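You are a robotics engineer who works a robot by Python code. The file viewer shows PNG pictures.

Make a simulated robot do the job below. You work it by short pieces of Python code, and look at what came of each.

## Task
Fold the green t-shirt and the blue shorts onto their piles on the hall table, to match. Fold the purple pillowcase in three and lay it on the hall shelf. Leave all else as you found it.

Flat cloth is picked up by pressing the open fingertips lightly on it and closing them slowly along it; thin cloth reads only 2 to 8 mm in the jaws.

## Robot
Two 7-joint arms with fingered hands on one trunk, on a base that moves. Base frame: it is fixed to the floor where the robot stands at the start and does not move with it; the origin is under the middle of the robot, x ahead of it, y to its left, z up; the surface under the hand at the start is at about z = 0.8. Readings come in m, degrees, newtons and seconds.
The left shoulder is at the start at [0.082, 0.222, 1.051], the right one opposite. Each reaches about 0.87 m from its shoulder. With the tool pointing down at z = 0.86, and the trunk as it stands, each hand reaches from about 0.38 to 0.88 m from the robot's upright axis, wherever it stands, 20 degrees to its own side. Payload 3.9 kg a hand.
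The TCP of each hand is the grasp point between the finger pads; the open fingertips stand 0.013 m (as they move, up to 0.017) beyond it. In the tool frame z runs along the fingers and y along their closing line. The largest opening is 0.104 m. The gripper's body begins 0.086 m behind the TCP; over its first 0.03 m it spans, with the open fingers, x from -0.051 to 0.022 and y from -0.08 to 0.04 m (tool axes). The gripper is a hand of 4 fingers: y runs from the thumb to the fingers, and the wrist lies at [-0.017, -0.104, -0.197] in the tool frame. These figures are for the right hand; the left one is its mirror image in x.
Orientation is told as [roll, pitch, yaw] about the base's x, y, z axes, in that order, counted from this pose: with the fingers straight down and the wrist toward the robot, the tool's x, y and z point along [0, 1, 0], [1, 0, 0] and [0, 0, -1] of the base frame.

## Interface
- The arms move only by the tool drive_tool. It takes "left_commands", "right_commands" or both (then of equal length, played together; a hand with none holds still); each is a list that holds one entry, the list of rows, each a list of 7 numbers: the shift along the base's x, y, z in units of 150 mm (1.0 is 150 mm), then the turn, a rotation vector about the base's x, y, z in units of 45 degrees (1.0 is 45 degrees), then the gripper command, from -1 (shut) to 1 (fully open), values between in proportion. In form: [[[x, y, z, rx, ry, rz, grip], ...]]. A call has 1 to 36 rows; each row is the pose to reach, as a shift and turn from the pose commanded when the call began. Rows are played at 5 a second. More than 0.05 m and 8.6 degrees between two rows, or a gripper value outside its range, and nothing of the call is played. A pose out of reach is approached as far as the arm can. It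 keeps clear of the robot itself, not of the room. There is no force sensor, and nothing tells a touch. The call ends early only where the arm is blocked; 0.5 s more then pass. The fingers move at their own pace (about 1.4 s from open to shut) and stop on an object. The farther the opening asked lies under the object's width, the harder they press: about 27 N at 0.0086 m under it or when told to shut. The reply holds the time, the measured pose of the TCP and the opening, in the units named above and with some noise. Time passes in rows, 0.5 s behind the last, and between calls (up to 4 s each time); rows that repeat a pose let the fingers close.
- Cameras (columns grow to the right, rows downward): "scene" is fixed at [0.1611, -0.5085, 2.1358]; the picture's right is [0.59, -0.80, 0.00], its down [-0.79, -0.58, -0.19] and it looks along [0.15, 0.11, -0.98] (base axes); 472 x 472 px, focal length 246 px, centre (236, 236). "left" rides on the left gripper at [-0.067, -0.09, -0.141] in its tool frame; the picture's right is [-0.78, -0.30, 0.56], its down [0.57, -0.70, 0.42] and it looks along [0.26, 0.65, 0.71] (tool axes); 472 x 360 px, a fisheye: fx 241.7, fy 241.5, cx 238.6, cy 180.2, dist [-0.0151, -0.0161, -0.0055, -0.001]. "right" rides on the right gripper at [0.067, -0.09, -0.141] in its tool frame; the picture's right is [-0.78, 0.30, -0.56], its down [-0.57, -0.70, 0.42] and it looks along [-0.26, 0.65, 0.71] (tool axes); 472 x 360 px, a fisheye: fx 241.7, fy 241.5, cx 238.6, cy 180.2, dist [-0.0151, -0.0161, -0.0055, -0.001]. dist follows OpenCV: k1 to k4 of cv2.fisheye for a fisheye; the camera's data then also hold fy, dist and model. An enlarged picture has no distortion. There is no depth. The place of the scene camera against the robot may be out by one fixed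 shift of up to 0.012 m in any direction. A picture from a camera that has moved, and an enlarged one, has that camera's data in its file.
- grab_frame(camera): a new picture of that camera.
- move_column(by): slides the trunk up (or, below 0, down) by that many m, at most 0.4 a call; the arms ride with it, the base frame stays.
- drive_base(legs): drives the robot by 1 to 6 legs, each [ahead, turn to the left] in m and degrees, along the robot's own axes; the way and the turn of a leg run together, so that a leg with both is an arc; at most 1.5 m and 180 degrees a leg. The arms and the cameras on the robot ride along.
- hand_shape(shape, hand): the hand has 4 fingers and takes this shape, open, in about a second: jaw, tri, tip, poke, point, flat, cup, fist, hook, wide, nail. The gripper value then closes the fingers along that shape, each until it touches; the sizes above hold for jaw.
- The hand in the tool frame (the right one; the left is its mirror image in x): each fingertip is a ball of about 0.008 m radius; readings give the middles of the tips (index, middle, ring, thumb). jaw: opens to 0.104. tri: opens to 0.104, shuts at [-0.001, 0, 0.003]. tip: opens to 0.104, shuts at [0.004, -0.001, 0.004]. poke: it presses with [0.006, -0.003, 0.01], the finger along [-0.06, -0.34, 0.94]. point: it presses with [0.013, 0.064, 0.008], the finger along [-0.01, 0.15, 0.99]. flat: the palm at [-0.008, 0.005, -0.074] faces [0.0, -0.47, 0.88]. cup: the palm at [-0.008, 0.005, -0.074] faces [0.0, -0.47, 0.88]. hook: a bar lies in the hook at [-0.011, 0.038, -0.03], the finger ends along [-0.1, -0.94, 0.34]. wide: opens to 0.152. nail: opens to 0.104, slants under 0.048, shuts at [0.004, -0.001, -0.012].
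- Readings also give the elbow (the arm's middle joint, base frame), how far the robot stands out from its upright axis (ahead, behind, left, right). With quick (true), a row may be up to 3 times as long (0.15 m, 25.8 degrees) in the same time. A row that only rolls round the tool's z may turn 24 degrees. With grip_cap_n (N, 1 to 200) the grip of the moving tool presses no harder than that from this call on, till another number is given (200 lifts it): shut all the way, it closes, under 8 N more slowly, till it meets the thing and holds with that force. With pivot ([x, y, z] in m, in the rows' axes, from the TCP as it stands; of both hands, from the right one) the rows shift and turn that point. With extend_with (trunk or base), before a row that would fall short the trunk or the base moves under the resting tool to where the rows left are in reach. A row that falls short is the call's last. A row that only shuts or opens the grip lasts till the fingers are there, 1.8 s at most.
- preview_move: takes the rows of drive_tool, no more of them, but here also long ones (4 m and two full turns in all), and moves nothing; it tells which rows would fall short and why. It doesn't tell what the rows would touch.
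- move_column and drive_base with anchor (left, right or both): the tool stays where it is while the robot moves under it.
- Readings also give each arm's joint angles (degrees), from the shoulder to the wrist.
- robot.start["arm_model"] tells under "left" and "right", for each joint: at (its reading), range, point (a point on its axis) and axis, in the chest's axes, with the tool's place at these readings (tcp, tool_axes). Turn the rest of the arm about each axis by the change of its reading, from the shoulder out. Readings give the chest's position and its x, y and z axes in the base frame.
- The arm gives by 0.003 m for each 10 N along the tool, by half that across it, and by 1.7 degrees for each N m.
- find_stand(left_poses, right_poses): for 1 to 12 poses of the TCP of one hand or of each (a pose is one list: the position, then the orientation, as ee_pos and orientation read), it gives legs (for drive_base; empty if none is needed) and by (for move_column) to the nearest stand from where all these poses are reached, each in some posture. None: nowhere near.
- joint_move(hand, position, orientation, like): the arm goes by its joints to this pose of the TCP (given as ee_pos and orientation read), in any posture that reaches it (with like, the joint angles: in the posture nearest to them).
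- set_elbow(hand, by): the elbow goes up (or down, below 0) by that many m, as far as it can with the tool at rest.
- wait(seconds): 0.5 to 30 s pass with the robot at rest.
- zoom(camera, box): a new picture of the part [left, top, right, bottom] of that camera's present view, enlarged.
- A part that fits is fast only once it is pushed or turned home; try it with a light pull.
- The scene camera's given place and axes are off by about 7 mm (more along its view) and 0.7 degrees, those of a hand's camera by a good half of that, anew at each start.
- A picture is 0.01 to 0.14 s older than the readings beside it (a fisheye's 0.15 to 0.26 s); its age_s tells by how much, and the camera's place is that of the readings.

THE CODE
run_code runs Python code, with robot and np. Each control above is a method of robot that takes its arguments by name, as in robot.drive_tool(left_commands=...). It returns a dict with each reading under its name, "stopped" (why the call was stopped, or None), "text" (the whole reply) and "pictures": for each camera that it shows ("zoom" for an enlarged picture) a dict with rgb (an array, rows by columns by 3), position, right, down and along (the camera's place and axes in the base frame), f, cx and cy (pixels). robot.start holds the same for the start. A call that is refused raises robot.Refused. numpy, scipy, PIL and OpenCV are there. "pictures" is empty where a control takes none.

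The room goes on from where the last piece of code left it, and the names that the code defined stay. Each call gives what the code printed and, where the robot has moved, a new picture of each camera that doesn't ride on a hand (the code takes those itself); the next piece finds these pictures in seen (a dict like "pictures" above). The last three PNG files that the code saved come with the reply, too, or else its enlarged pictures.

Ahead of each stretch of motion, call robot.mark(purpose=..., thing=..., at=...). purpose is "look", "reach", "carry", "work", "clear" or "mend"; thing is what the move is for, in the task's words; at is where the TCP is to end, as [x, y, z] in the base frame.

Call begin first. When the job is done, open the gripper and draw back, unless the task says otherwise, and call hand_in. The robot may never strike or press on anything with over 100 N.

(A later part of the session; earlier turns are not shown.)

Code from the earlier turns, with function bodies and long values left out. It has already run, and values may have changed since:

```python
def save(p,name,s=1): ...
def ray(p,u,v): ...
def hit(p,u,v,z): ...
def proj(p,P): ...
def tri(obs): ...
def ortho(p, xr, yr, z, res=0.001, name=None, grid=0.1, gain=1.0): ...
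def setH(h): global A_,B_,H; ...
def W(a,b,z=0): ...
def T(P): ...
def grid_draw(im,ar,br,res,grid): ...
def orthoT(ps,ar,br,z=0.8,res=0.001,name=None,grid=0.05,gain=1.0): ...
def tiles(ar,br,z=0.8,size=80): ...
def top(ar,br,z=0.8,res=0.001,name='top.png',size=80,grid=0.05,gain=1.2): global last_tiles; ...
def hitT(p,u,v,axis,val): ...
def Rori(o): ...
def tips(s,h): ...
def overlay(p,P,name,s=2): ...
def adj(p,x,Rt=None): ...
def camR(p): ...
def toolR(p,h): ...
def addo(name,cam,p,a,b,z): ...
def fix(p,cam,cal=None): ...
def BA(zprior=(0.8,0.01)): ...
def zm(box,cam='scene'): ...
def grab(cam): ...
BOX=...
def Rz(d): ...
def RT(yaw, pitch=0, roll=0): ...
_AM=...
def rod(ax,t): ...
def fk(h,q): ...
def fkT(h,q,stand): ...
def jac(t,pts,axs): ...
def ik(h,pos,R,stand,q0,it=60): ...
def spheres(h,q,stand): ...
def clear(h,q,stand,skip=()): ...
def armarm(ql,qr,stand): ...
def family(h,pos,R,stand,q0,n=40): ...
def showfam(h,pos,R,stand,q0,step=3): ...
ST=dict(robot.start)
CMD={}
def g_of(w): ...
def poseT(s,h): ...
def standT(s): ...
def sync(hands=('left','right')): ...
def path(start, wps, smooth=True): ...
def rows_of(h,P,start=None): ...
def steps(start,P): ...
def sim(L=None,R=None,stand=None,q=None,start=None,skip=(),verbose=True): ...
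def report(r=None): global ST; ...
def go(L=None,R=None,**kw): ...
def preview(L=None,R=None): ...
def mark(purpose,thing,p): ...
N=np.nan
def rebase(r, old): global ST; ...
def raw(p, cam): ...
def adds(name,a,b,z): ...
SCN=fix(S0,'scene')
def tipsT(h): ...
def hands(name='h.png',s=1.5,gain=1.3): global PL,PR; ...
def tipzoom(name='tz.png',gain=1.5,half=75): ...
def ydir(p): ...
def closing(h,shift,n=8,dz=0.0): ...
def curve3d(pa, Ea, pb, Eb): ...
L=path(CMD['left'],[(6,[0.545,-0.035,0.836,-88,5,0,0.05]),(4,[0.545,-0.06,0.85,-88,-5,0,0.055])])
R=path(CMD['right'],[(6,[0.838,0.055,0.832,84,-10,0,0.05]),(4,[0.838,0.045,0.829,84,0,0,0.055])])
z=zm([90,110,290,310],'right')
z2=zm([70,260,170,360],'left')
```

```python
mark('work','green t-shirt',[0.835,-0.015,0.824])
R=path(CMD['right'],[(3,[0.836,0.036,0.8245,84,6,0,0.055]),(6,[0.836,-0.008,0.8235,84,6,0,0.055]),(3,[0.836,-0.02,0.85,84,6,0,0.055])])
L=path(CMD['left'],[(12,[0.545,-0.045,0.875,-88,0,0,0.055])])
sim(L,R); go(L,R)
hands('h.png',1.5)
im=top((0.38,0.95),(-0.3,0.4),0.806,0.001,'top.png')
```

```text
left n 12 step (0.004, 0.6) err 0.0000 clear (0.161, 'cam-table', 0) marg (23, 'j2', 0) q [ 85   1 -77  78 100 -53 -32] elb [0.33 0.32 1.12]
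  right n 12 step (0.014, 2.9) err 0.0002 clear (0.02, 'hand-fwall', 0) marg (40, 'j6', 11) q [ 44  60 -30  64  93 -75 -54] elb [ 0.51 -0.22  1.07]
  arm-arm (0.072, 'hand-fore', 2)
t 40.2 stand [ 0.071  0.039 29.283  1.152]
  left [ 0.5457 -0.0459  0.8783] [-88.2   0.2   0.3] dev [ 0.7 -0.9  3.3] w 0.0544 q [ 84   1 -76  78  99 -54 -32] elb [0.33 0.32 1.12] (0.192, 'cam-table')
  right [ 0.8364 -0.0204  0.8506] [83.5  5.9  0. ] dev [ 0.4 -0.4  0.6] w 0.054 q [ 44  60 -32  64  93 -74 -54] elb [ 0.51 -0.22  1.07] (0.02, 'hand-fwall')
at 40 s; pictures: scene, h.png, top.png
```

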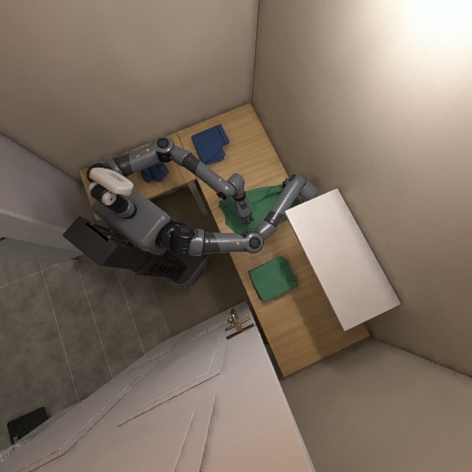

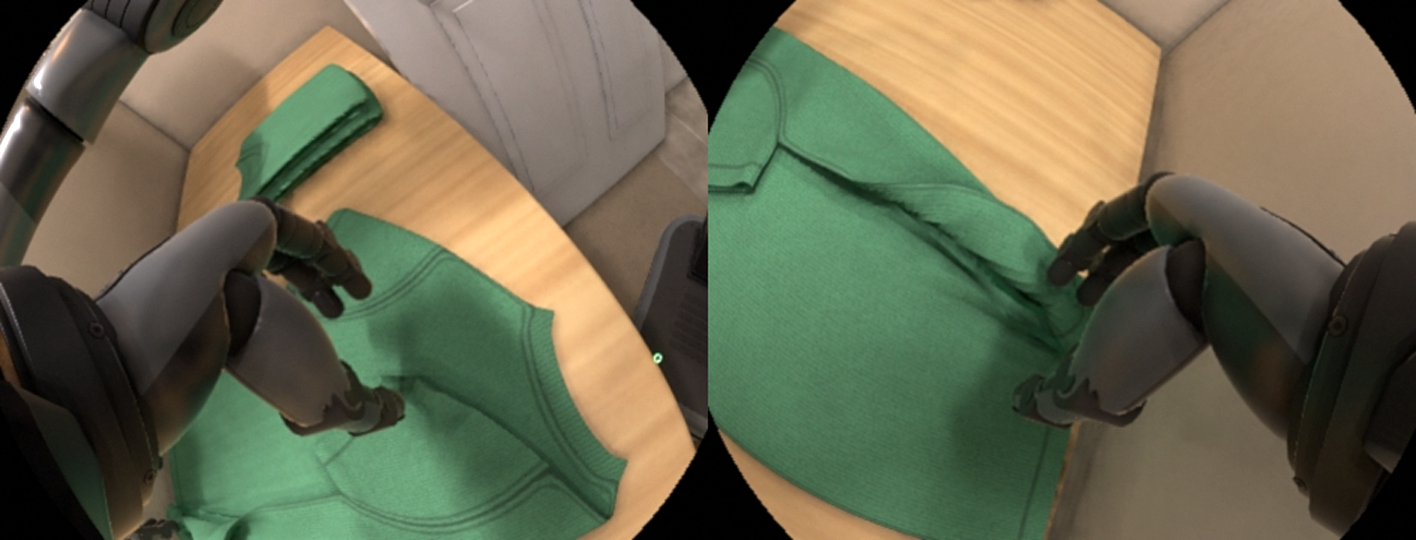

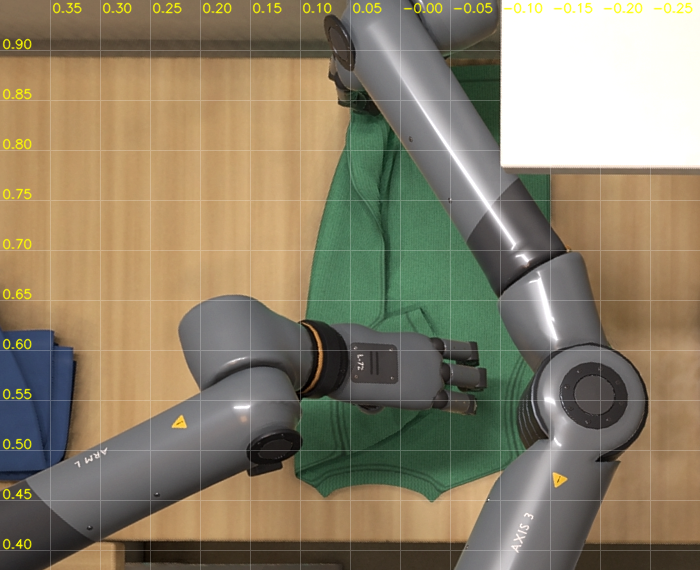

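```python
z=zm([110,90,290,270],'right'); z['rgb']=np.clip(z['rgb']*1.5,0,255); save(z,'zr.png',2)
im=top((0.66,0.93),(-0.1,0.17),0.81,0.0003,'top.png',size=60,gain=1.5)
orthoT(PR,(0.55,0.95),(-0.2,0.2),0.808,0.0005,'r_o.png',0.05,1.5)
```

```text
at 40 s; pictures: zr.png, top.png, r_o.png
```

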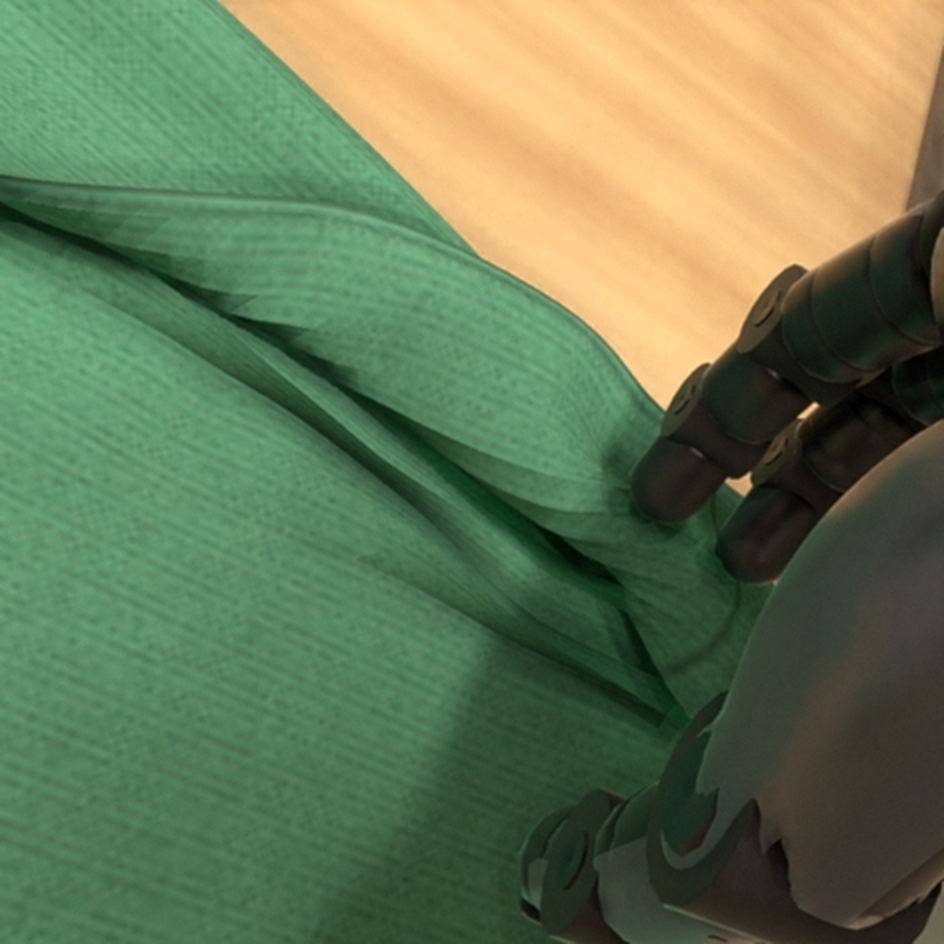

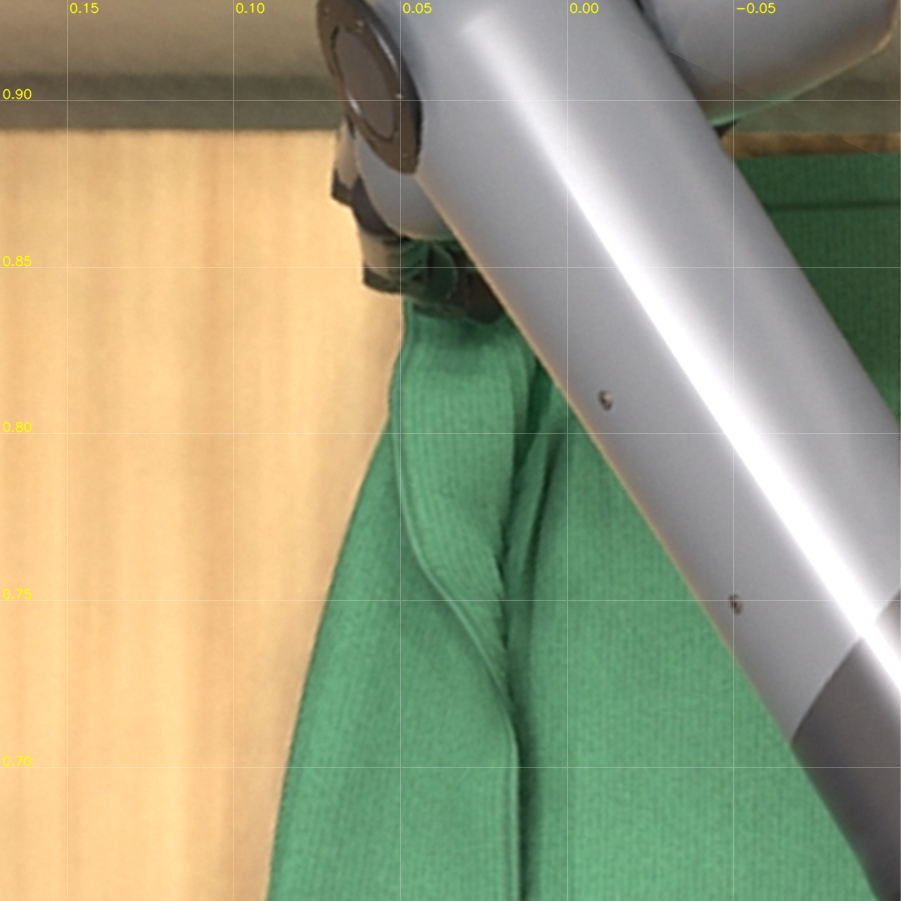

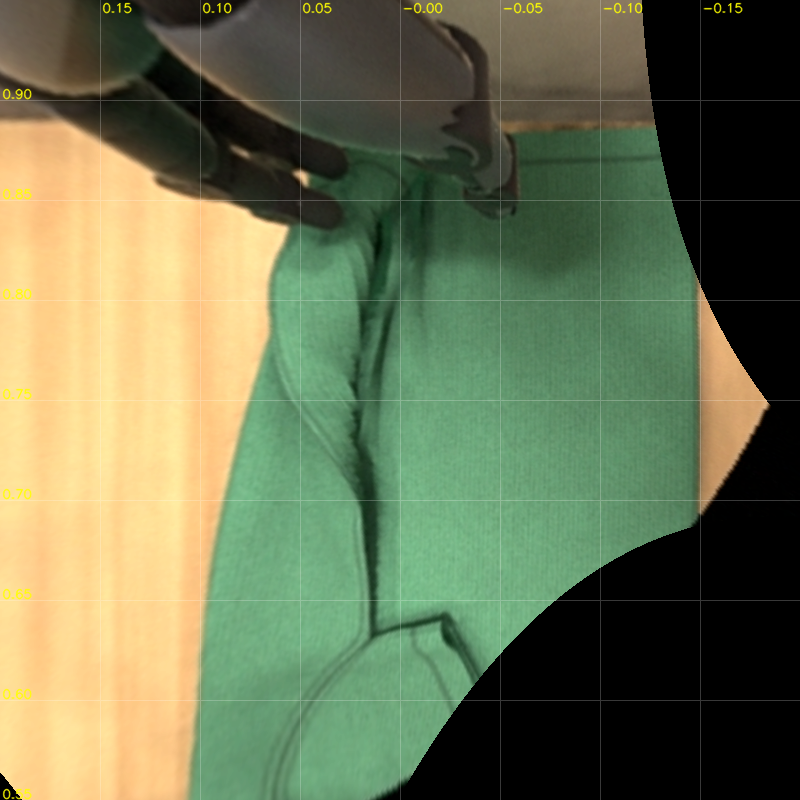

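```python
def arc(stand,d,turn,s=1.0):
    a,b,hd,z=stand; t=np.radians(turn*s); h0=np.radians(hd)
    if abs(t)<1e-6: return (a+d*s*np.cos(h0),b+d*s*np.sin(h0),hd,z)
    r=d*s/t; return (a+r*(np.sin(h0+t)-np.sin(h0)),b-r*(np.cos(h0+t)-np.cos(h0)),hd+turn*s,z)
def simbase(d,turn,anchor=(),q=None,stand=None,poses=None,dz=0,skip=()):
    stand=stand or standT(ST); q=dict(q or {h:np.array(ST[h+'_joint angles']) for h in('left','right')}); poses=poses or CMD
    worst={'left':(9,),'right':(9,),'aa':(9,)}; err=0
    for s in np.linspace(0,1,16)[1:]:
        sd=arc(stand,d,turn,s); sd=sd[:3]+(stand[3]+dz*s,)
        for h in q:
            if h in anchor: q[h],e=ik(h,poses[h][:3],RT(*poses[h][3:6]),sd,q[h]); err=max(err,e)
            worst[h]=min(worst[h],clear(h,q[h],sd,skip)+(round(s,2),))
        worst['aa']=min(worst['aa'],armarm(q['left'],q['right'],sd))
    print(' base ->',np.round(sd,3),'err %.4f'%err,worst)
    for h in q: print('   ',h,np.round(q[h]).astype(int),'elb',np.round(fkT(h,q[h],sd)[2][3],2),'tcp',np.round(fkT(h,q[h],sd)[0],3))
    return q,sd
pL=np.array([0.62,0.17,0.89,-75,0,0,0.04]); pR=np.array([0.72,-0.10,0.88,60,0,0,0.04])
L=path(CMD['left'],[(9,pL)]); R=path(CMD['right'],[(9,pR)])
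q=sim(L,R)
q,sd=simbase(0.075,-39,('left','right'),q,poses={'left':pL,'right':pR})
c={'left':pL,'right':pR}
L=path(pL,[(8,[0.84,0.06,0.82,-80,-20,0,N]),(8,[0.84,0.15,0.83,-80,0,0,N]),(12,[0.84,-0.12,0.81,-75,0,0,N])]); R=path(pR,[(8,[0.62,-0.15,0.87,85,0,0,N]),(20,[0.56,-0.2,0.81,85,0,0,N])])
q2=sim(L,R,sd,q,c)
showfam('right',[0.56,-0.2,0.81],RT(85),sd,q2['right'])
showfam('right',[0.56,0.04,0.83],RT(88,20),sd,q2['right'])
```

```text
left n 9 step (0.038, 2.2) err 0.0001 clear (0.146, 'upper-lwall', 8) marg (26, 'j2', 0) q [ 80  22 -71  75 106 -60 -43] elb [0.29 0.42 1.12]
  right n 9 step (0.024, 4.1) err 0.0002 clear (0.005, 'fore-shelf', 5) marg (34, 'j4', 8) q [-15 100   0 110 109 -37 -23] elb [ 0.39 -0.36  1.19]
  arm-arm (0.106, 'hand-fore', 0)
 base -> [ 0.144  0.052 -9.717  1.152] err 0.0001 {'left': (0.047, 'upper-lwall', np.float64(0.8)), 'right': (0.008, 'wrist-shelf', np.float64(0.07)), 'aa': (0.193, 'fing-fing')}
    left [ 59  98 -71 136 101 -36 -21] elb [0.38 0.52 1.21] tcp [0.62 0.17 0.89]
    right [ 50  45 -47 100  78 -64 -17] elb [ 0.38 -0.37  1.04] tcp [ 0.72 -0.1   0.88]
  left n 28 step (0.047, 3.8) err 0.0003 clear (0.019, 'hand-fwall', 14) marg (10, 'j4', 0) q [ 78  11 -73  33 105 -48 -40] elb [0.54 0.16 1.1 ]
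  right n 28 step (0.019, 4.6) err 0.0002 clear (-0.052, 'upper-handle', 11) marg (26, 'j4', 18) q [ 26  67 -37 118  98 -66 -54] elb [ 0.25 -0.45  1.05]
  arm-arm (0.153, 'fing-fing', 3)
right [0.56, -0.2, 0.81] 25
   [  10   16   -2  115   59 -111  -63] [ 0.24 -0.27  0.88] (0.106, 'fore-table')
   [ 10  35 -11 117  74 -96 -57] [ 0.23 -0.35  0.92] (0.053, 'upper-handle')
   [ 15  53 -22 117  86 -80 -54] [ 0.23 -0.41  0.98] (0.006, 'fore-handle')
   [ 26  67 -37 118  98 -66 -54] [ 0.25 -0.45  1.05] (-0.026, 'fore-handle')
   [ 41  76 -56 118 107 -55 -57] [ 0.27 -0.46  1.11] (-0.037, 'fore-handle')
   [ 59  80 -76 118 116 -47 -61] [ 0.29 -0.46  1.16] (-0.029, 'fore-handle')
   [ 77  80 -96 117 125 -40 -66] [ 0.31 -0.44  1.2 ] (-0.053, 'upper-bolt')
   [  93   76 -115  115  138  -35  -75] [ 0.33 -0.43  1.23] (-0.036, 'upper-bolt')
   [ 105   69 -129  112  156  -32  -88] [ 0.35 -0.4   1.27] (-0.01, 'upper-bolt')
right [0.56, 0.04, 0.83] 26
   [  25    0  -42  109   32 -110  -34] [ 0.32 -0.18  0.89] (0.072, 'upper-table')
   [  36   15  -50  111   48 -100  -22] [ 0.36 -0.24  0.93] (0.081, 'upper-table')
   [ 49  27 -61 114  62 -87 -13] [ 0.4  -0.29  0.99] (0.105, 'upper-handle')
   [ 65  35 -75 115  73 -72  -7] [ 0.44 -0.31  1.07] (0.103, 'upper-handle')
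   [ 83  38 -90 115  82 -56  -4] [ 0.46 -0.31  1.15] (0.109, 'upper-bolt')
   [ 100   36 -105  115   93  -41   -3] [ 0.46 -0.27  1.23] (0.136, 'upper-bolt')
   [ 115   29 -117  114  108  -27   -8] [ 0.46 -0.22  1.29] (0.155, 'fore-shelf')
   [ 125   22 -124  112  129  -19  -21] [ 0.44 -0.17  1.32] (0.171, 'cam-table')
   [ 131   16 -127  108  152  -18  -38] [ 0.43 -0.13  1.34] (0.171, 'cam-table')
at 40 s; pictures: none, as the robot has not moved
```

```python
def elb(h,q,stand,by):
    t,R,pts,axs=fkT(h,q,stand); z0=pts[3][2]; qq=np.array(q,float); rg=_AM[h][3]
    for k in range(200):
        _,_,pts,axs=fkT(h,qq,stand)
        if (pts[3][2]-z0-by)*np.sign(by)>=0: break
        nv=np.linalg.svd(jac(t,pts,axs))[2][-1]; dz=np.cross(axs[:3],pts[3]-pts[:3])[:,2]@nv[:3]
        if abs(dz)<0.004: break
        q2=qq+nv*np.sign(dz*by)*2
        if (q2<rg[:,0]+3).any() or (q2>rg[:,1]-3).any(): break
        qq,_=ik(h,t,R,stand,q2,20)
    return qq
def qnow(): return {h:np.array(ST[h+'_joint angles']) for h in('left','right')}
BOX['bracket']=[0.72,0.92,-0.27,-0.21,0.98,1.14]
sd=standT(ST); q=qnow()
q['right']=elb('right',q['right'],sd,-0.10); print(np.round(q['right']),fkT('right',q['right'],sd)[2][3])
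pL=np.array([0.66,0.20,0.89,-60,0,0,0.04]); pR=np.array([0.68,-0.04,0.87,60,0,0,0.04])
L=path(CMD['left'],[(9,pL)]); R=path(CMD['right'],[(9,pR)])
q=sim(L,R,sd,q)
q,sd=simbase(0.0,-58,('left','right'),q,poses={'left':pL,'right':pR})
c={'left':pL,'right':pR}
L=path(pL,[(8,[0.84,0.06,0.82,-80,-20,0,N]),(8,[0.84,0.15,0.83,-80,0,0,N]),(12,[0.84,-0.12,0.81,-75,0,0,N])]); R=path(pR,[(8,[0.62,-0.15,0.87,85,0,0,N]),(20,[0.56,-0.2,0.81,85,0,0,N])])
q2=sim(L,R,sd,q,c)
showfam('right',[0.56,-0.2,0.81],RT(85),sd,q2['right'])
```

```text
[ 43.  30.  18.  59.  43. -97. -65.] [ 0.49800084 -0.11702179  0.99732693]
  left n 9 step (0.045, 4.6) err 0.0001 clear (0.149, 'upper-lwall', 8) marg (26, 'j2', 0) q [ 81  21 -72  70 102 -54 -32] elb [0.29 0.42 1.13]
  right n 9 step (0.026, 4.1) err 0.0001 clear (0.027, 'hand-fwall', 0) marg (9, 'j6', 5) q [  13    8   27  119   33 -106  -37] elb [ 0.35 -0.12  0.88]
  arm-arm (0.013, 'hand-fore', 0)
 base -> [  0.071   0.039 -28.717   1.152] err 0.0001 {'left': (0.076, 'upper-lwall', np.float64(0.53)), 'right': (0.035, 'wrist-shelf', np.float64(0.07)), 'aa': (0.144, 'fing-fing')}
    left [ 53 121 -77 125 123 -26 -32] elb [0.36 0.44 1.27] tcp [0.66 0.2  0.89]
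    right [ 60 -19 -17  53  37 -80 -43] elb [ 0.3  -0.17  1.02] tcp [ 0.68 -0.04  0.87]
  left n 28 step (0.044, 5.2) err 0.0003 clear (0.019, 'hand-fwall', 14) marg (12, 'j5', 5) q [ 75  41 -85  43 124 -44 -45] elb [0.54 0.15 1.12]
  right n 28 step (0.022, 4.6) err 0.0003 clear (0.02, 'wrist-shelf', 4) marg (4, 'j2', 0) q [  39   -4  -13   77   48 -106  -73] elb [ 0.23 -0.24  0.94]
  arm-arm (0.138, 'fing-fing', 1)
right [0.56, -0.2, 0.81] 22
   [  40  -17    1   74   29 -111  -83] [ 0.24 -0.19  0.95] (0.097, 'wrist-shelf')
   [  39   -4  -13   77   48 -106  -73] [ 0.23 -0.24  0.94] (0.105, 'wrist-shelf')
   [ 42  10 -28  79  66 -96 -66] [ 0.22 -0.31  0.95] (0.095, 'upper-handle')
   [ 50  23 -43  81  83 -84 -63] [ 0.22 -0.36  0.99] (0.053, 'upper-handle')
   [ 61  31 -60  81 100 -72 -63] [ 0.23 -0.39  1.05] (0.024, 'fore-handle')
   [ 73  36 -77  80 116 -61 -67] [ 0.24 -0.4   1.11] (0.007, 'upper-handle')
   [ 86  35 -94  78 135 -53 -75] [ 0.26 -0.39  1.16] (0.01, 'upper-handle')
   [  96   31 -109   74  155  -49  -86] [ 0.28 -0.36  1.2 ] (0.029, 'upper-bolt')
at 40 s; pictures: none, as the robot has not moved
```

```python
def back(p,s_from,s_to):
    # pose at stand s_from that rides to pose p at stand s_to
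    d=s_from[2]-s_to[2]; p=np.array(p,float); o=p.copy()
    o[:3]=Rz(d)@(p[:3]-np.array([s_to[0],s_to[1],s_to[3]]))+np.array([s_from[0],s_from[1],s_from[3]]); o[3]+=d
    return o
sd=standT(ST); s2=arc(sd,0.07,-41)
fL=np.array([0.78,0.06,0.88,-80,-15,0,0.04]); fR=np.array([0.62,-0.17,0.87,50,0,0,0.04])
pL=back(fL,sd,s2); pR=back(fR,sd,s2); print(np.round(pL,3),np.round(pR,3))
for by in(0,-0.04):
    q=qnow()
    if by: q['right']=elb('right',q['right'],sd,by)
    L=path(CMD['left'],[(14,pL)]); R=path(CMD['right'],[(14,pR)])
    q=sim(L,R,sd,q)
    q,s2=simbase(0.07,-41,(),q)
    c={'left':fL,'right':fR}
    L=path(fL,[(8,[0.84,0.06,0.82,-80,-20,0,N]),(8,[0.84,0.15,0.83,-80,0,0,N]),(12,[0.84,-0.12,0.81,-75,0,0,N])]); R=path(fR,[(8,[0.62,-0.15,0.87,70,0,0,N]),(20,[0.56,-0.2,0.81,85,0,0,N])])
    q2=sim(L,R,s2,q,c)
```

```text
[  0.548   0.468   0.88  -39.    -15.      0.      0.04 ] [5.78e-01 1.89e-01 8.70e-01 9.10e+01 0.00e+00 0.00e+00 4.00e-02]
  left n 14 step (0.055, 5.5) err 0.0002 clear (0.001, 'wrist-lwall', 13) marg (26, 'j2', 0) q [ 57  65 -60  94 117 -42 -46] elb [0.1  0.56 1.12]
  right n 14 step (0.035, 1.0) err 0.0003 clear (0.025, 'hand-fwall', 0) marg (22, 'j4', 12) q [ 32  61 -39 122  72 -61  -6] elb [ 0.48 -0.25  1.04]
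  arm-arm (0.105, 'hand-fore', 0)
 base -> [  0.139   0.05  -11.717   1.152] err 0.0000 {'left': (0.011, 'upper-lwall', np.float64(0.07)), 'right': (-0.041, 'upper-handle', np.float64(0.87)), 'aa': (0.195, 'fing-fing')}
    left [ 57  65 -60  94 117 -42 -46] elb [0.5  0.42 1.12] tcp [0.78 0.06 0.88]
    right [ 32  61 -39 122  72 -61  -6] elb [ 0.26 -0.44  1.04] tcp [ 0.62 -0.17  0.87]
  left n 28 step (0.034, 3.7) err 0.0003 clear (0.019, 'hand-fwall', 14) marg (37, 'j4', 27) q [ 76  16 -71  39 101 -48 -36] elb [0.54 0.18 1.09]
  right n 28 step (0.007, 3.5) err 0.0002 clear (-0.044, 'upper-handle', 6) marg (22, 'j4', 0) q [ 28  63 -38 116  95 -69 -54] elb [ 0.24 -0.44  1.04]
  arm-arm (0.179, 'cam-fing', 27)
  left n 14 step (0.055, 5.5) err 0.0002 clear (0.001, 'wrist-lwall', 13) marg (26, 'j2', 0) q [ 57  65 -60  94 117 -42 -46] elb [0.1  0.56 1.12]
  right n 14 step (0.035, 1.0) err 0.0003 clear (0.025, 'hand-fwall', 0) marg (24, 'j4', 12) q [ 21  40 -22 120  60 -79 -14] elb [ 0.44 -0.21  0.95]
  arm-arm (0.075, 'hand-fore', 0)
 base -> [  0.139   0.05  -11.717   1.152] err 0.0000 {'left': (0.011, 'upper-lwall', np.float64(0.07)), 'right': (0.017, 'upper-handle', np.float64(0.93)), 'aa': (0.195, 'fing-fing')}
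    left [ 57  65 -60  94 117 -42 -46] elb [0.5  0.42 1.12] tcp [0.78 0.06 0.88]
    right [ 21  40 -22 120  60 -79 -14] elb [ 0.25 -0.37  0.95] tcp [ 0.62 -0.17  0.87]
  left n 28 step (0.034, 3.7) err 0.0003 clear (0.019, 'hand-fwall', 14) marg (37, 'j4', 27) q [ 76  16 -71  39 101 -48 -36] elb [0.54 0.18 1.09]
  right n 28 step (0.007, 3.5) err 0.0002 clear (0.006, 'upper-handle', 13) marg (24, 'j4', 0) q [ 17  45 -21 115  82 -86 -54] elb [ 0.23 -0.39  0.96]
  arm-arm (0.179, 'cam-fing', 27)
at 40 s; pictures: none, as the robot has not moved
```

```python
sd=standT(ST)
for (d,turn,byL,byR) in [(0.06,-45,-0.08,-0.06),(0.05,-50,-0.08,-0.05)]:
    print('=====',d,turn,byL,byR)
    s2=arc(sd,d,turn)
    fL=np.array([0.74,-0.04,0.88,-75,-10,0,0.04]); fR=np.array([0.60,-0.27,0.87,45,0,0,0.04])
    pL=back(fL,sd,s2); pR=back(fR,sd,s2); print(np.round(pL,3),np.round(pR,3))
    q=qnow()
    q['left']=elb('left',q['left'],sd,byL); q['right']=elb('right',q['right'],sd,byR)
    L=path(CMD['left'],[(14,pL)]); R=path(CMD['right'],[(14,pR)])
    q=sim(L,R,sd,q)
    q,s2=simbase(d,turn,(),q)
    c={'left':fL,'right':fR}
    L=path(fL,[(8,[0.84,0.06,0.82,-80,-20,0,N]),(8,[0.84,0.15,0.83,-80,0,0,N]),(12,[0.84,-0.12,0.81,-75,0,0,N]),(10,[0.84,-0.04,0.83,-85,-25,0,N])]); R=path(fR,[(8,[0.6,-0.22,0.87,70,0,0,N]),(20,[0.56,-0.21,0.81,85,0,0,N]),(10,[0.56,0.04,0.83,88,20,0,N])])
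    q=sim(L,R,s2,q,c); c={'left':L[-1],'right':R[-1]}
    print('cross')
    L=path(c['left'],[(14,[0.49,0.075,0.81,-30,0,0,N]),(14,[0.83,0.075,0.84,-30,0,0,N])]); R=path(c['right'],[(14,[0.49,-0.05,0.81,30,0,0,N]),(14,[0.83,-0.05,0.84,30,0,0,N])])
    q=sim(L,R,s2,q,c)
```

```text
===== 0.06 -45 -0.08 -0.06
[  0.564   0.41    0.88  -30.    -10.      0.      0.04 ] [6.28e-01 1.49e-01 8.70e-01 9.00e+01 0.00e+00 0.00e+00 4.00e-02]
  left n 14 step (0.048, 6.3) err 0.0001 clear (0.06, 'upper-lwall', 12) marg (18, 'j2', 0) q [ 36  44 -34 103  70 -59 -15] elb [0.11 0.51 1.  ]
  right n 14 step (0.029, 0.9) err 0.0002 clear (0.024, 'hand-fwall', 0) marg (22, 'j6', 6) q [ 18  27  -7 114  56 -92 -28] elb [ 0.41 -0.17  0.91]
  arm-arm (0.05, 'hand-fore', 0)
 base -> [  0.129   0.046 -15.717   1.152] err 0.0000 {'left': (0.06, 'upper-lwall', np.float64(0.07)), 'right': (0.035, 'wrist-shelf', np.float64(0.47)), 'aa': (0.18, 'fing-fing')}
    left [ 36  44 -34 103  70 -59 -15] elb [0.49 0.35 1.  ] tcp [ 0.74 -0.04  0.88]
    right [ 18  27  -7 114  56 -92 -28] elb [ 0.22 -0.34  0.91] tcp [ 0.6  -0.27  0.87]
  left n 38 step (0.034, 4.0) err 0.0003 clear (0.019, 'hand-fwall', 14) marg (41, 'j2', 27) q [ 47  30 -25  59  97 -61 -66] elb [0.52 0.27 1.  ]
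  right n 38 step (0.037, 4.4) err 0.0003 clear (0.048, 'upper-handle', 8) marg (14, 'j6', 36) q [  39    5  -51  101   46 -101  -28] elb [ 0.34 -0.22  0.93]
  arm-arm (0.098, 'fore-hand', 37)
cross
  left n 28 step (0.039, 6.4) err 0.0131 clear (0.015, 'upper-heaps', 9) marg (3, 'j2', 11) q [ 33  -5  12  87   2 -81 -15] elb [0.42 0.16 0.92]
  right n 28 step (0.036, 6.5) err 0.0002 clear (0.042, 'hand-fwall', 27) marg (10, 'j4', 12) q [ 59  -1 -31  52  35 -62  -5] elb [ 0.41 -0.19  1.01]
  arm-arm (0.022, 'fing-fing', 8)
===== 0.05 -50 -0.08 -0.05
[  0.533   0.461   0.88  -25.    -10.      0.      0.04 ] [6.20e-01 2.06e-01 8.70e-01 9.50e+01 0.00e+00 0.00e+00 4.00e-02]
  left n 14 step (0.054, 6.8) err 0.0002 clear (0.042, 'wrist-lwall', 13) marg (18, 'j2', 0) q [ 31  50 -29 106  72 -58 -15] elb [0.07 0.52 1.  ]
  right n 14 step (0.033, 1.3) err 0.0002 clear (0.024, 'hand-fwall', 0) marg (27, 'j6', 3) q [ 26  31 -18 108  60 -86 -25] elb [ 0.44 -0.15  0.94]
  arm-arm (0.062, 'hand-fore', 0)
 base -> [  0.119   0.043 -20.717   1.152] err 0.0000 {'left': (0.047, 'upper-lwall', np.float64(0.07)), 'right': (0.032, 'wrist-shelf', np.float64(0.53)), 'aa': (0.18, 'fing-fing')}
    left [ 31  50 -29 106  72 -58 -15] elb [0.49 0.35 1.  ] tcp [ 0.74 -0.04  0.88]
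    right [ 26  31 -18 108  60 -86 -25] elb [ 0.21 -0.37  0.94] tcp [ 0.6  -0.27  0.87]
  left n 38 step (0.034, 4.0) err 0.0003 clear (0.019, 'hand-fwall', 14) marg (39, 'j4', 0) q [ 42  36 -21  63  99 -61 -65] elb [0.52 0.27 1.  ]
  right n 38 step (0.037, 4.4) err 0.0003 clear (0.032, 'upper-handle', 8) marg (20, 'j6', 35) q [ 48   3 -56  94  52 -95 -27] elb [ 0.33 -0.23  0.96]
  arm-arm (0.098, 'fore-hand', 37)
cross
  left n 28 step (0.039, 6.4) err 0.0246 clear (0.017, 'upper-side', 9) marg (3, 'j2', 10) q [ 30  -1  16  90   3 -83 -16] elb [0.42 0.15 0.91]
  right n 28 step (0.036, 6.5) err 0.0003 clear (0.042, 'hand-fwall', 27) marg (14, 'j2', 27) q [ 74  -9 -37  28  49 -52 -11] elb [ 0.4  -0.16  1.07]
  arm-arm (0.022, 'fing-fing', 8)
at 40 s; pictures: none, as the robot has not moved
```

```python
sd=standT(ST); d,turn=0.06,-45; s2=arc(sd,d,turn)
fL=np.array([0.74,-0.06,0.88,-75,-5,0,0.04]); fR=np.array([0.60,-0.27,0.87,45,0,0,0.04])
pL=back(fL,sd,s2); pR=back(fR,sd,s2)
q=qnow(); q['right']=elb('right',q['right'],sd,-0.055)
L=path(CMD['left'],[(14,pL)]); R=path(CMD['right'],[(14,pR)])
q=sim(L,R,sd,q); q,s2=simbase(d,turn,(),q)
mark('mend','green t-shirt',fL)
r=robot.set_elbow(hand='right',by=-0.055); report(r)
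q=sim(L,R); q,s2=simbase(d,turn,(),q)
```

```text
left n 14 step (0.047, 6.2) err 0.0001 clear (0.022, 'upper-lwall', 13) marg (26, 'j2', 0) q [ 71  59 -78 102  88 -36  -4] elb [0.15 0.55 1.15]
  right n 14 step (0.029, 0.9) err 0.0002 clear (0.024, 'hand-fwall', 0) marg (26, 'j6', 1) q [ 18  32 -10 114  59 -88 -26] elb [ 0.42 -0.19  0.92]
  arm-arm (0.057, 'hand-fore', 0)
 base -> [  0.129   0.046 -15.717   1.152] err 0.0000 {'left': (0.025, 'upper-lwall', np.float64(0.07)), 'right': (0.035, 'wrist-shelf', np.float64(0.47)), 'aa': (0.161, 'fing-fing')}
    left [ 71  59 -78 102  88 -36  -4] elb [0.54 0.35 1.15] tcp [ 0.74 -0.06  0.88]
    right [ 18  32 -10 114  59 -88 -26] elb [ 0.22 -0.36  0.92] tcp [ 0.6  -0.27  0.87]
t 41.3 stand [ 0.071  0.04  29.294  1.152]
  left [ 0.5456 -0.0458  0.8781] [-88.2   0.1   0.3] dev [ 0.6 -0.8  3.1] w 0.0544 q [ 84   1 -76  78  99 -54 -32] elb [0.33 0.32 1.12] (0.185, 'fing-bracket')
  right [ 0.8367 -0.0202  0.8517] [83.5  5.8  0. ] dev [ 0.7 -0.2  1.7] w 0.054 q [ 39  45  -6  62  70 -87 -56] elb [ 0.5  -0.18  1.02] (0.019, 'hand-fwall')
  left n 14 step (0.047, 6.2) err 0.0001 clear (0.021, 'upper-lwall', 12) marg (26, 'j2', 0) q [ 71  59 -78 102  88 -36  -3] elb [0.15 0.55 1.15]
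  right n 14 step (0.029, 0.9) err 0.0002 clear (0.024, 'hand-fwall', 0) marg (27, 'j6', 2) q [ 19  35 -11 115  61 -86 -25] elb [ 0.42 -0.2   0.93]
  arm-arm (0.061, 'hand-fore', 0)
 base -> [  0.13    0.047 -15.706   1.152] err 0.0000 {'left': (0.023, 'upper-lwall', np.float64(0.07)), 'right': (0.035, 'wrist-shelf', np.float64(0.47)), 'aa': (0.161, 'fing-fing')}
    left [ 71  59 -78 102  88 -36  -3] elb [0.54 0.35 1.15] tcp [ 0.739 -0.059  0.88 ]
    right [ 19  35 -11 115  61 -86 -25] elb [ 0.21 -0.37  0.93] tcp [ 0.599 -0.269  0.87 ]
at 41 s; pictures: scene
```

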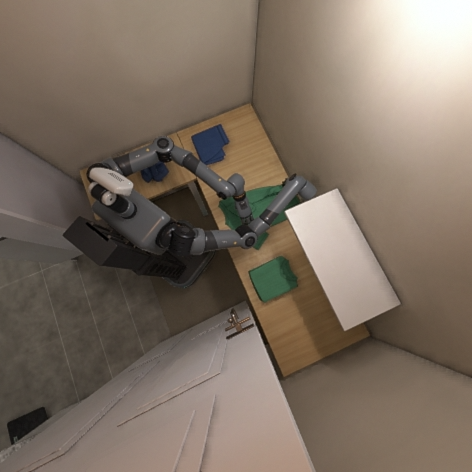

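```python
r=robot.set_elbow(hand='left',by=-0.06); report(r)
q=sim(L,R)
go(L,R)
q,s2=simbase(d,turn,())
im=top((0.38,0.95),(-0.3,0.4),0.806,0.001,'top.png')
```

```text
t 42.2 stand [ 0.071  0.04  29.283  1.152]
  left [ 0.5462 -0.0481  0.878 ] [-88.2   0.1   0.2] dev [ 1.2 -3.1  3. ] w 0.0544 q [ 73  -3 -66  78  84 -64 -32] elb [0.31 0.31 1.06] (0.152, 'upper-heaps')
  right [ 0.8367 -0.0203  0.852 ] [83.5  5.9  0. ] dev [ 0.7 -0.3  2. ] w 0.054 q [ 40  46  -6  62  70 -87 -56] elb [ 0.5  -0.18  1.02] (0.019, 'hand-fwall')
  left n 14 step (0.047, 6.2) err 0.0001 clear (0.037, 'upper-lwall', 13) marg (22, 'j2', 0) q [ 50  50 -51 101  75 -53  -7] elb [0.13 0.53 1.05]
  right n 14 step (0.029, 0.9) err 0.0002 clear (0.024, 'hand-fwall', 0) marg (27, 'j6', 2) q [ 19  35 -11 115  61 -86 -24] elb [ 0.42 -0.2   0.93]
  arm-arm (0.061, 'hand-fore', 0)
t 45.5 stand [ 0.07   0.039 29.289  1.152]
  left [0.5785 0.3956 0.8807] [-30.2  -4.9   0.3] dev [ 0.4 -0.5  0.7] w 0.0409 q [ 54  52 -56 100  77 -49  -7] elb [0.14 0.53 1.07] (0.033, 'upper-lwall')
  right [0.6305 0.1487 0.8721] [89.7  0.1 -0.4] dev [2.9 0.1 2.1] w 0.0405 q [ 19  35 -11 114  60 -86 -25] elb [ 0.42 -0.2   0.93] (0.076, 'upper-table')
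 base -> [  0.128   0.046 -15.711   1.152] err 0.0000 {'left': (0.035, 'upper-lwall', np.float64(0.07)), 'right': (0.037, 'wrist-shelf', np.float64(0.47)), 'aa': (0.161, 'fing-fing')}
    left [ 54  52 -56 100  77 -49  -7] elb [0.52 0.35 1.07] tcp [ 0.739 -0.061  0.876]
    right [ 19  35 -11 114  60 -86 -25] elb [ 0.21 -0.37  0.93] tcp [ 0.6   -0.273  0.867]
at 45 s; pictures: scene, top.png
```

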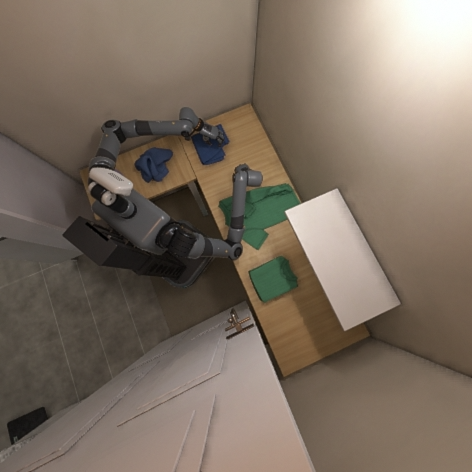

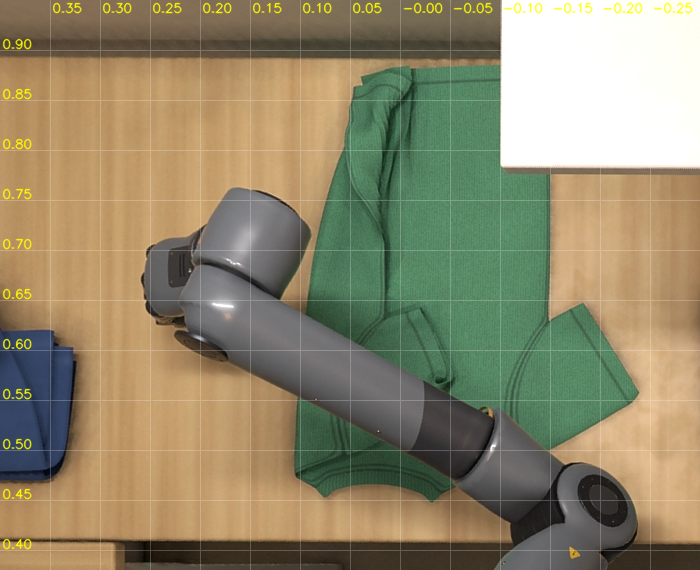

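```python
im=top((0.66,0.93),(-0.1,0.17),0.812,0.0003,'top.png',size=60,gain=1.6); TT=last_tiles
hands('h.png',1.5)
u,v=proj(PL,W(0.81,0.05,0.815)); print(u,v)
ZL=zm([u-40,v-40,u+40,v+40],'left'); z=dict(ZL); z['rgb']=np.clip(z['rgb']*1.5,0,255); save(z,'zl.png',2)
PLs,PRs=PL,PR
```

```text
279.24257441795106 44.00336471783274
at 45 s; pictures: top.png, h.png, zl.png
```

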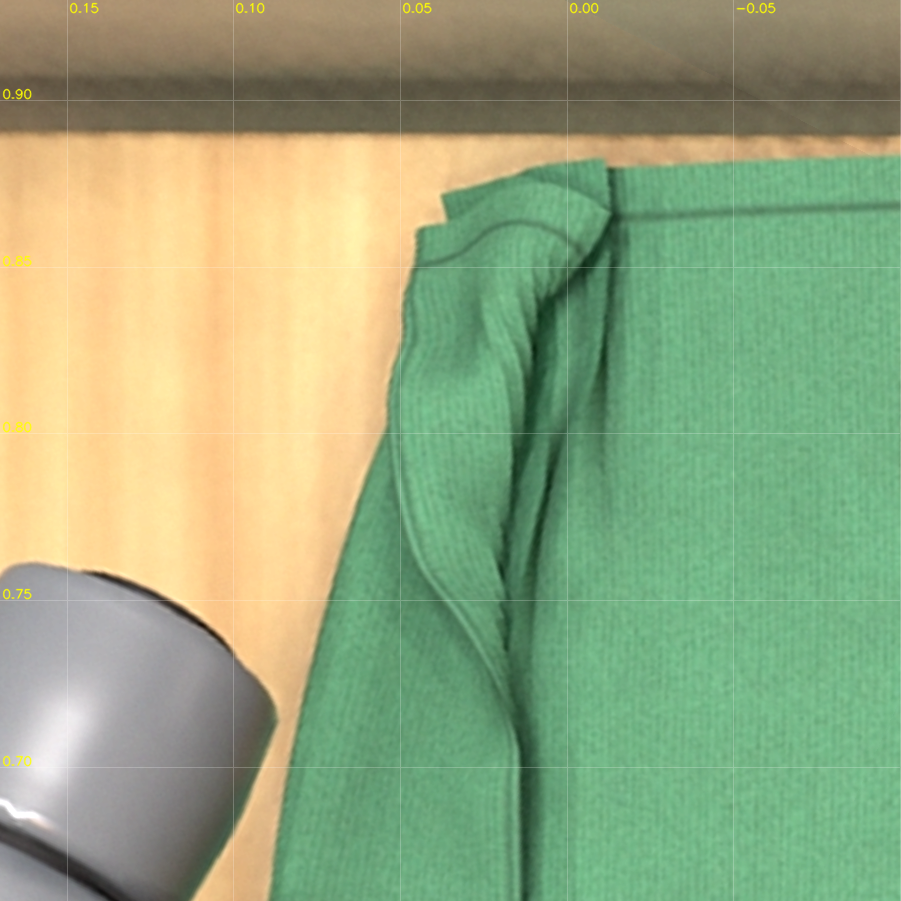

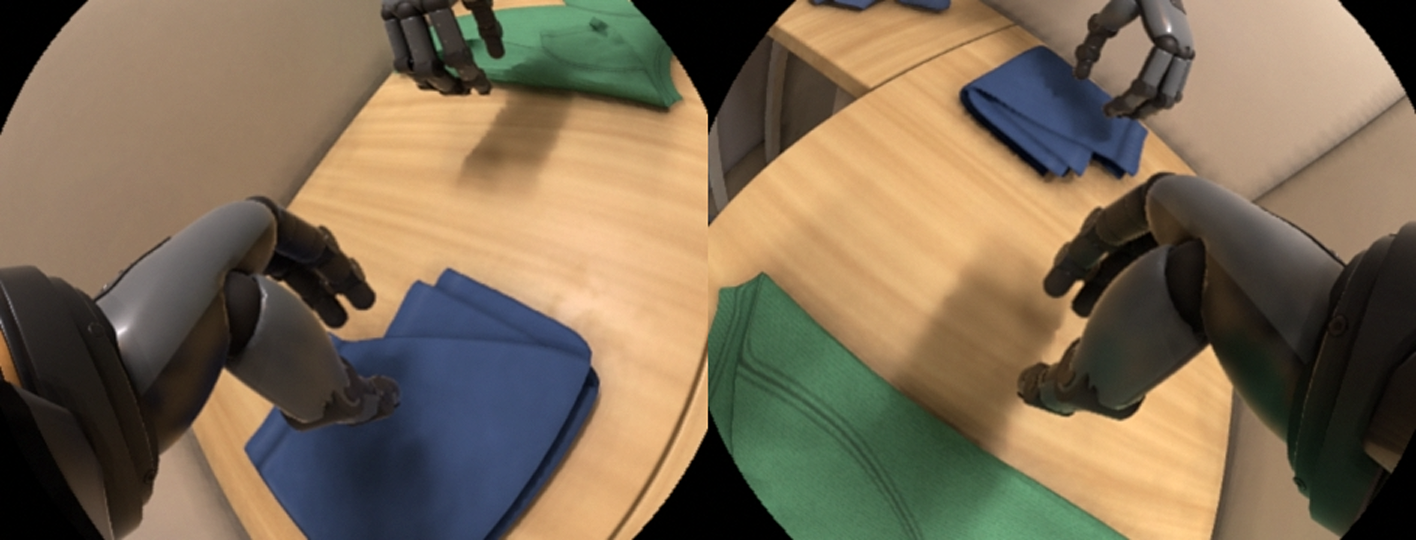

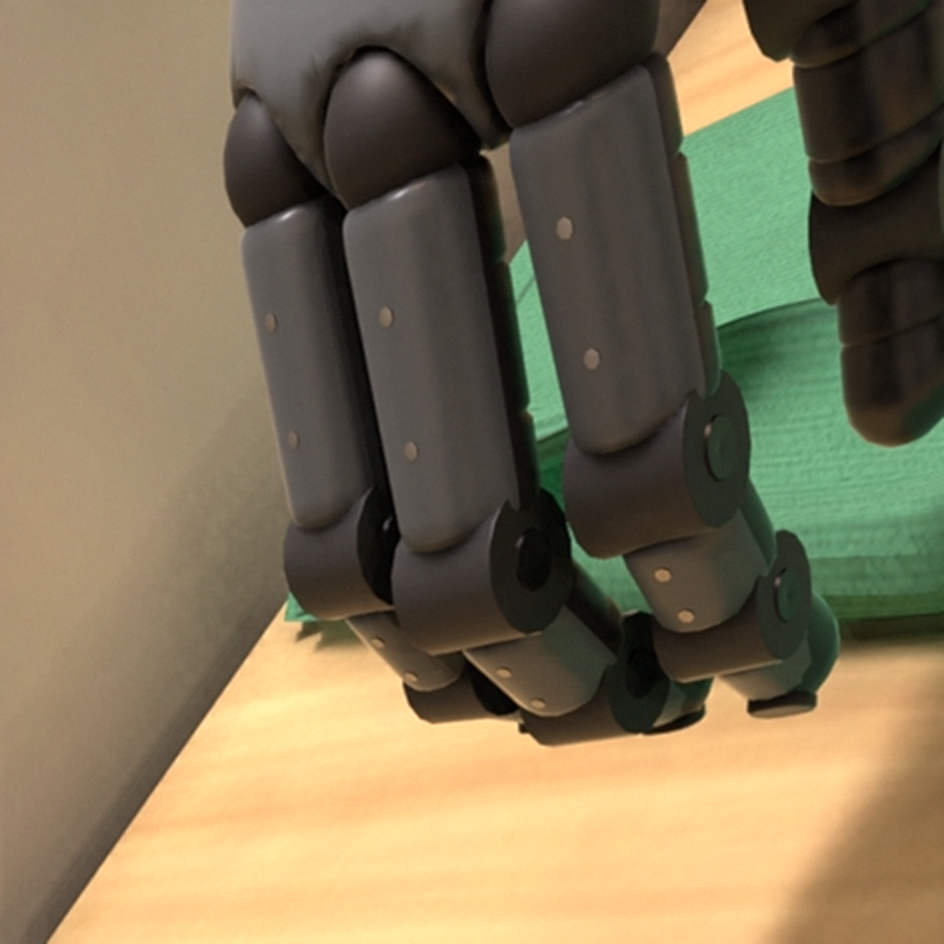

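```python
old=standT(ST)
r=robot.drive_base(legs=[[0.06,-45]]); rebase(r,old)
PLa=grab('left'); PRa=grab('right')
L=path(CMD['left'],[(7,[0.825,0.075,0.862,-80,-20,0,0.045])])
R=path(CMD['right'],[(7,[0.585,-0.215,0.865,75,0,0,0.04])])
sim(L,R)
```

```text
t 48.1 stand [  0.128   0.046 -15.433   1.152]
  left [ 0.7401 -0.0584  0.8813] [-75.   -4.8   0.4] dev [-0.2 -0.2  1.2] w 0.0407 q [ 54  52 -56 100  77 -50  -7] elb [0.52 0.35 1.07] (0.117, 'fing-bracket')
  right [ 0.6026 -0.2687  0.8724] [45.   0.1 -0.3] dev [1.3 0.2 2.3] w 0.0405 q [ 19  35 -11 114  60 -86 -25] elb [ 0.21 -0.37  0.93] (0.043, 'fore-handle')
  left n 7 step (0.034, 3.4) err 0.0001 clear (0.039, 'hand-fwall', 6) marg (44, 'j4', 0) q [ 43  56 -37  78 113 -54 -58] elb [0.5  0.39 1.05]
  right n 7 step (0.012, 6.3) err 0.0003 clear (0.03, 'upper-handle', 6) marg (21, 'j6', 5) q [ 25  34 -17 110  75 -94 -45] elb [ 0.25 -0.37  0.94]
  arm-arm (0.169, 'fing-fing', 0)
at 48 s; pictures: scene
```

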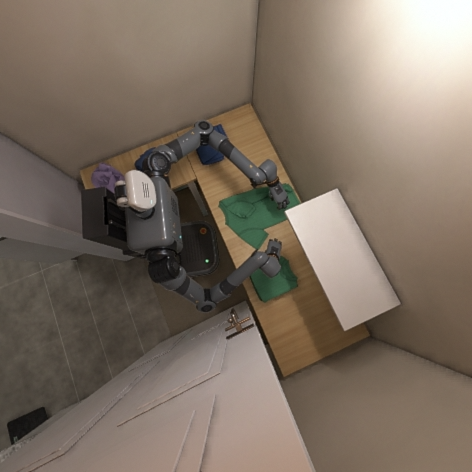

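```python
L=path(CMD['left'],[(7,[0.83,0.07,0.865,-80,-20,0,0.045])])
go(L,None)
PL=grab('left'); PR=grab('right')
u,v=proj(PL,W(0.83,0.045,0.815)); print(u,v)
ZL=zm([u-70,v-70,u+70,v+70],'left'); z=dict(ZL); z['rgb']=np.clip(z['rgb']*1.5,0,255); save(z,'zl.png',2)
u,v=proj(PR,W(0.82,0.04,0.815)); print(u,v)
save(PR,'right.png',2)
```

```text
t 50.0 stand [  0.128   0.046 -15.416   1.152]
  left [0.8298 0.069  0.8693] [-80.3 -19.8   0.5] dev [-0.2 -1.   4.3] w 0.0442 q [ 43  54 -36  77 111 -55 -58] elb [0.5  0.38 1.05] (0.035, 'hand-fwall')
  right [ 0.6015 -0.2687  0.8741] [45.   0.1 -0.3] dev [0.3 0.1 4. ] w 0.0405 q [ 19  35 -11 114  61 -86 -25] elb [ 0.21 -0.37  0.93] (0.043, 'fore-handle')
276.0281398803612 238.22271677903652
249.91784173785362 58.98516473486529
at 50 s; pictures: scene, zl.png, right.png
```

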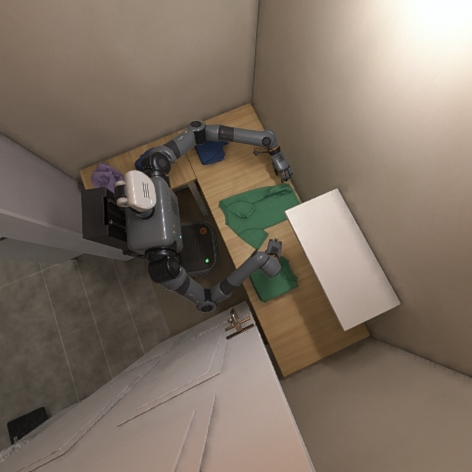

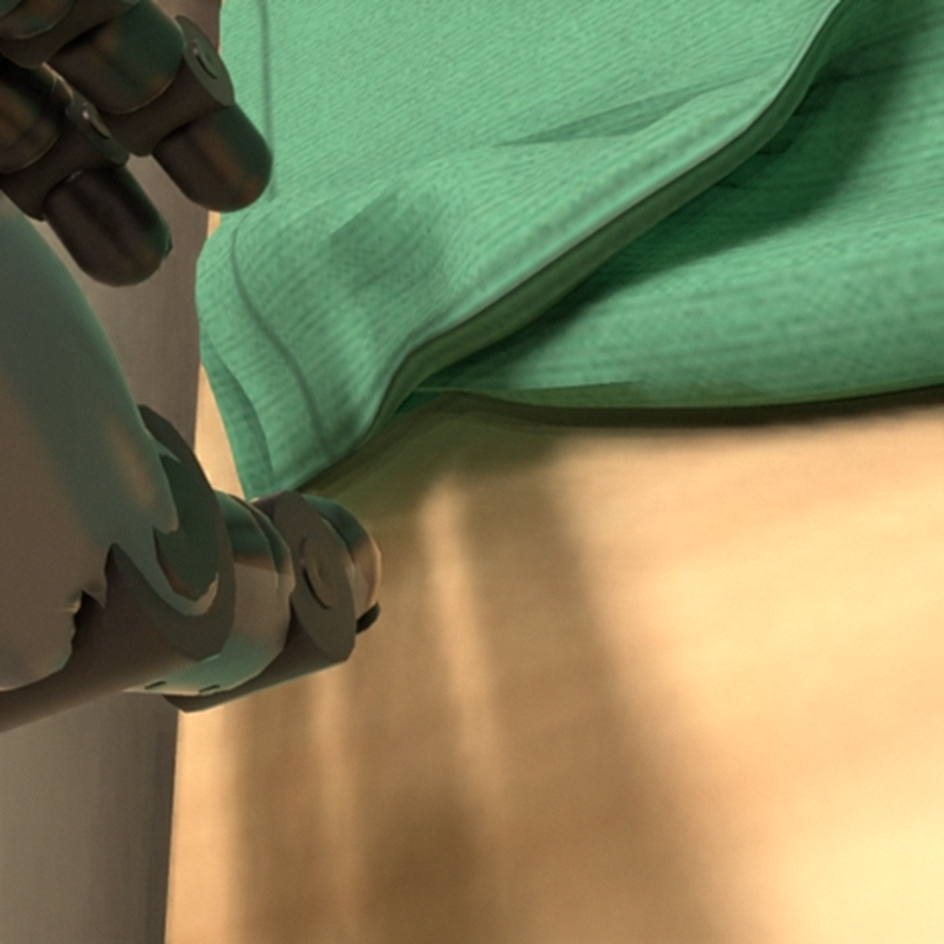

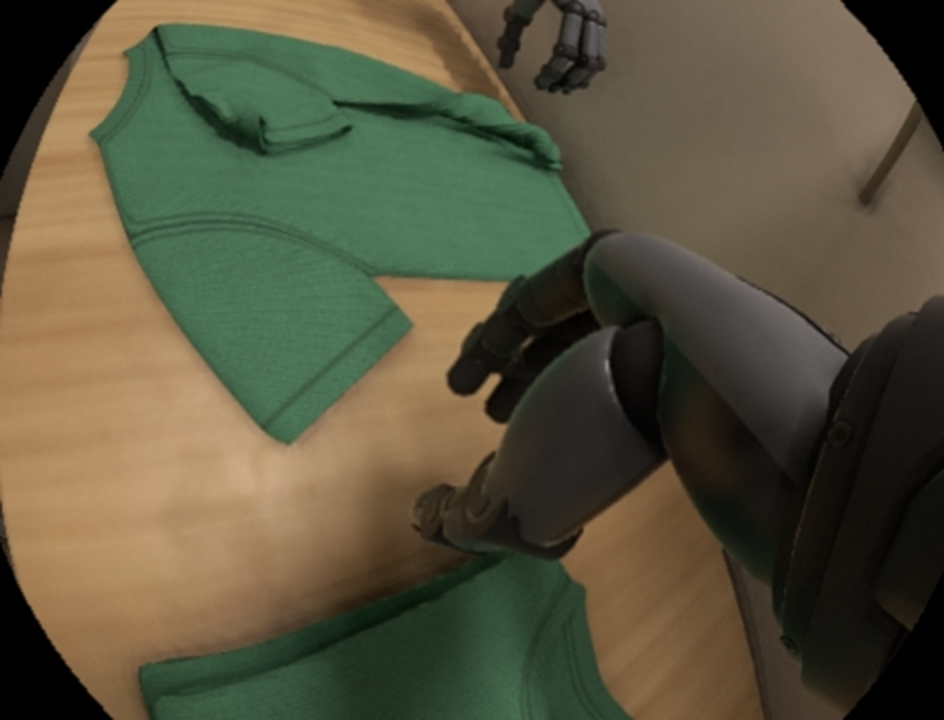

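```python
Es=[proj(SCN,W(0.93-r_*0.0003,0.17-c_*0.0003,0.812)) for c_,r_ in [(416,228),(412,270),(404,310),(402,360),(394,420),(400,490),(415,555),(460,610),(500,670),(515,730)]]
EL=np.array([(262,500),(272,497),(330,465),(372,432),(405,352),(480,312),(560,255),(650,195),(750,130),(800,65),(840,5)])/2
curve3d(SCN,[(float(u),float(v)) for u,v in Es],ZL,EL)
print('fold')
for u,v in [(460,393),(550,408),(650,408),(800,400),(940,385)]:
    print(np.round(T(hit(ZL,u/2,v/2,0.804)),3))
print('bracket foot',hitT(PR,866/2,200/2,0,0.912), hitT(PR,918/2,108/2,1,-0.22))
print(tipsT('left'))
```

```text
[0.862 0.045 0.811] 0.0001
[0.849 0.046 0.813] 0.0001
[0.834 0.046 0.821] 0.0
[0.817 0.044 0.828] 0.0
[0.798 0.046 0.832] 0.0002
[0.776 0.043 0.834] 0.0
[0.757 0.039 0.835] 0.0
[0.742 0.026 0.833] 0.0008
[0.735 0.016 0.823] 0.0085
[0.727 0.013 0.817] 0.0169
fold
[0.829 0.035 0.804]
[0.813 0.046 0.804]
[0.796 0.054 0.804]
[0.775 0.063 0.804]
[0.757 0.069 0.804]
bracket foot [ 0.912 -0.207  1.05 ] [ 0.741 -0.22   1.099]
[[0.8253 0.0385 0.8759]
 [0.8456 0.0428 0.8763]
 [0.866  0.0457 0.8794]
 [0.8245 0.0965 0.856 ]]
at 50 s; pictures: none, as the robot has not moved
```

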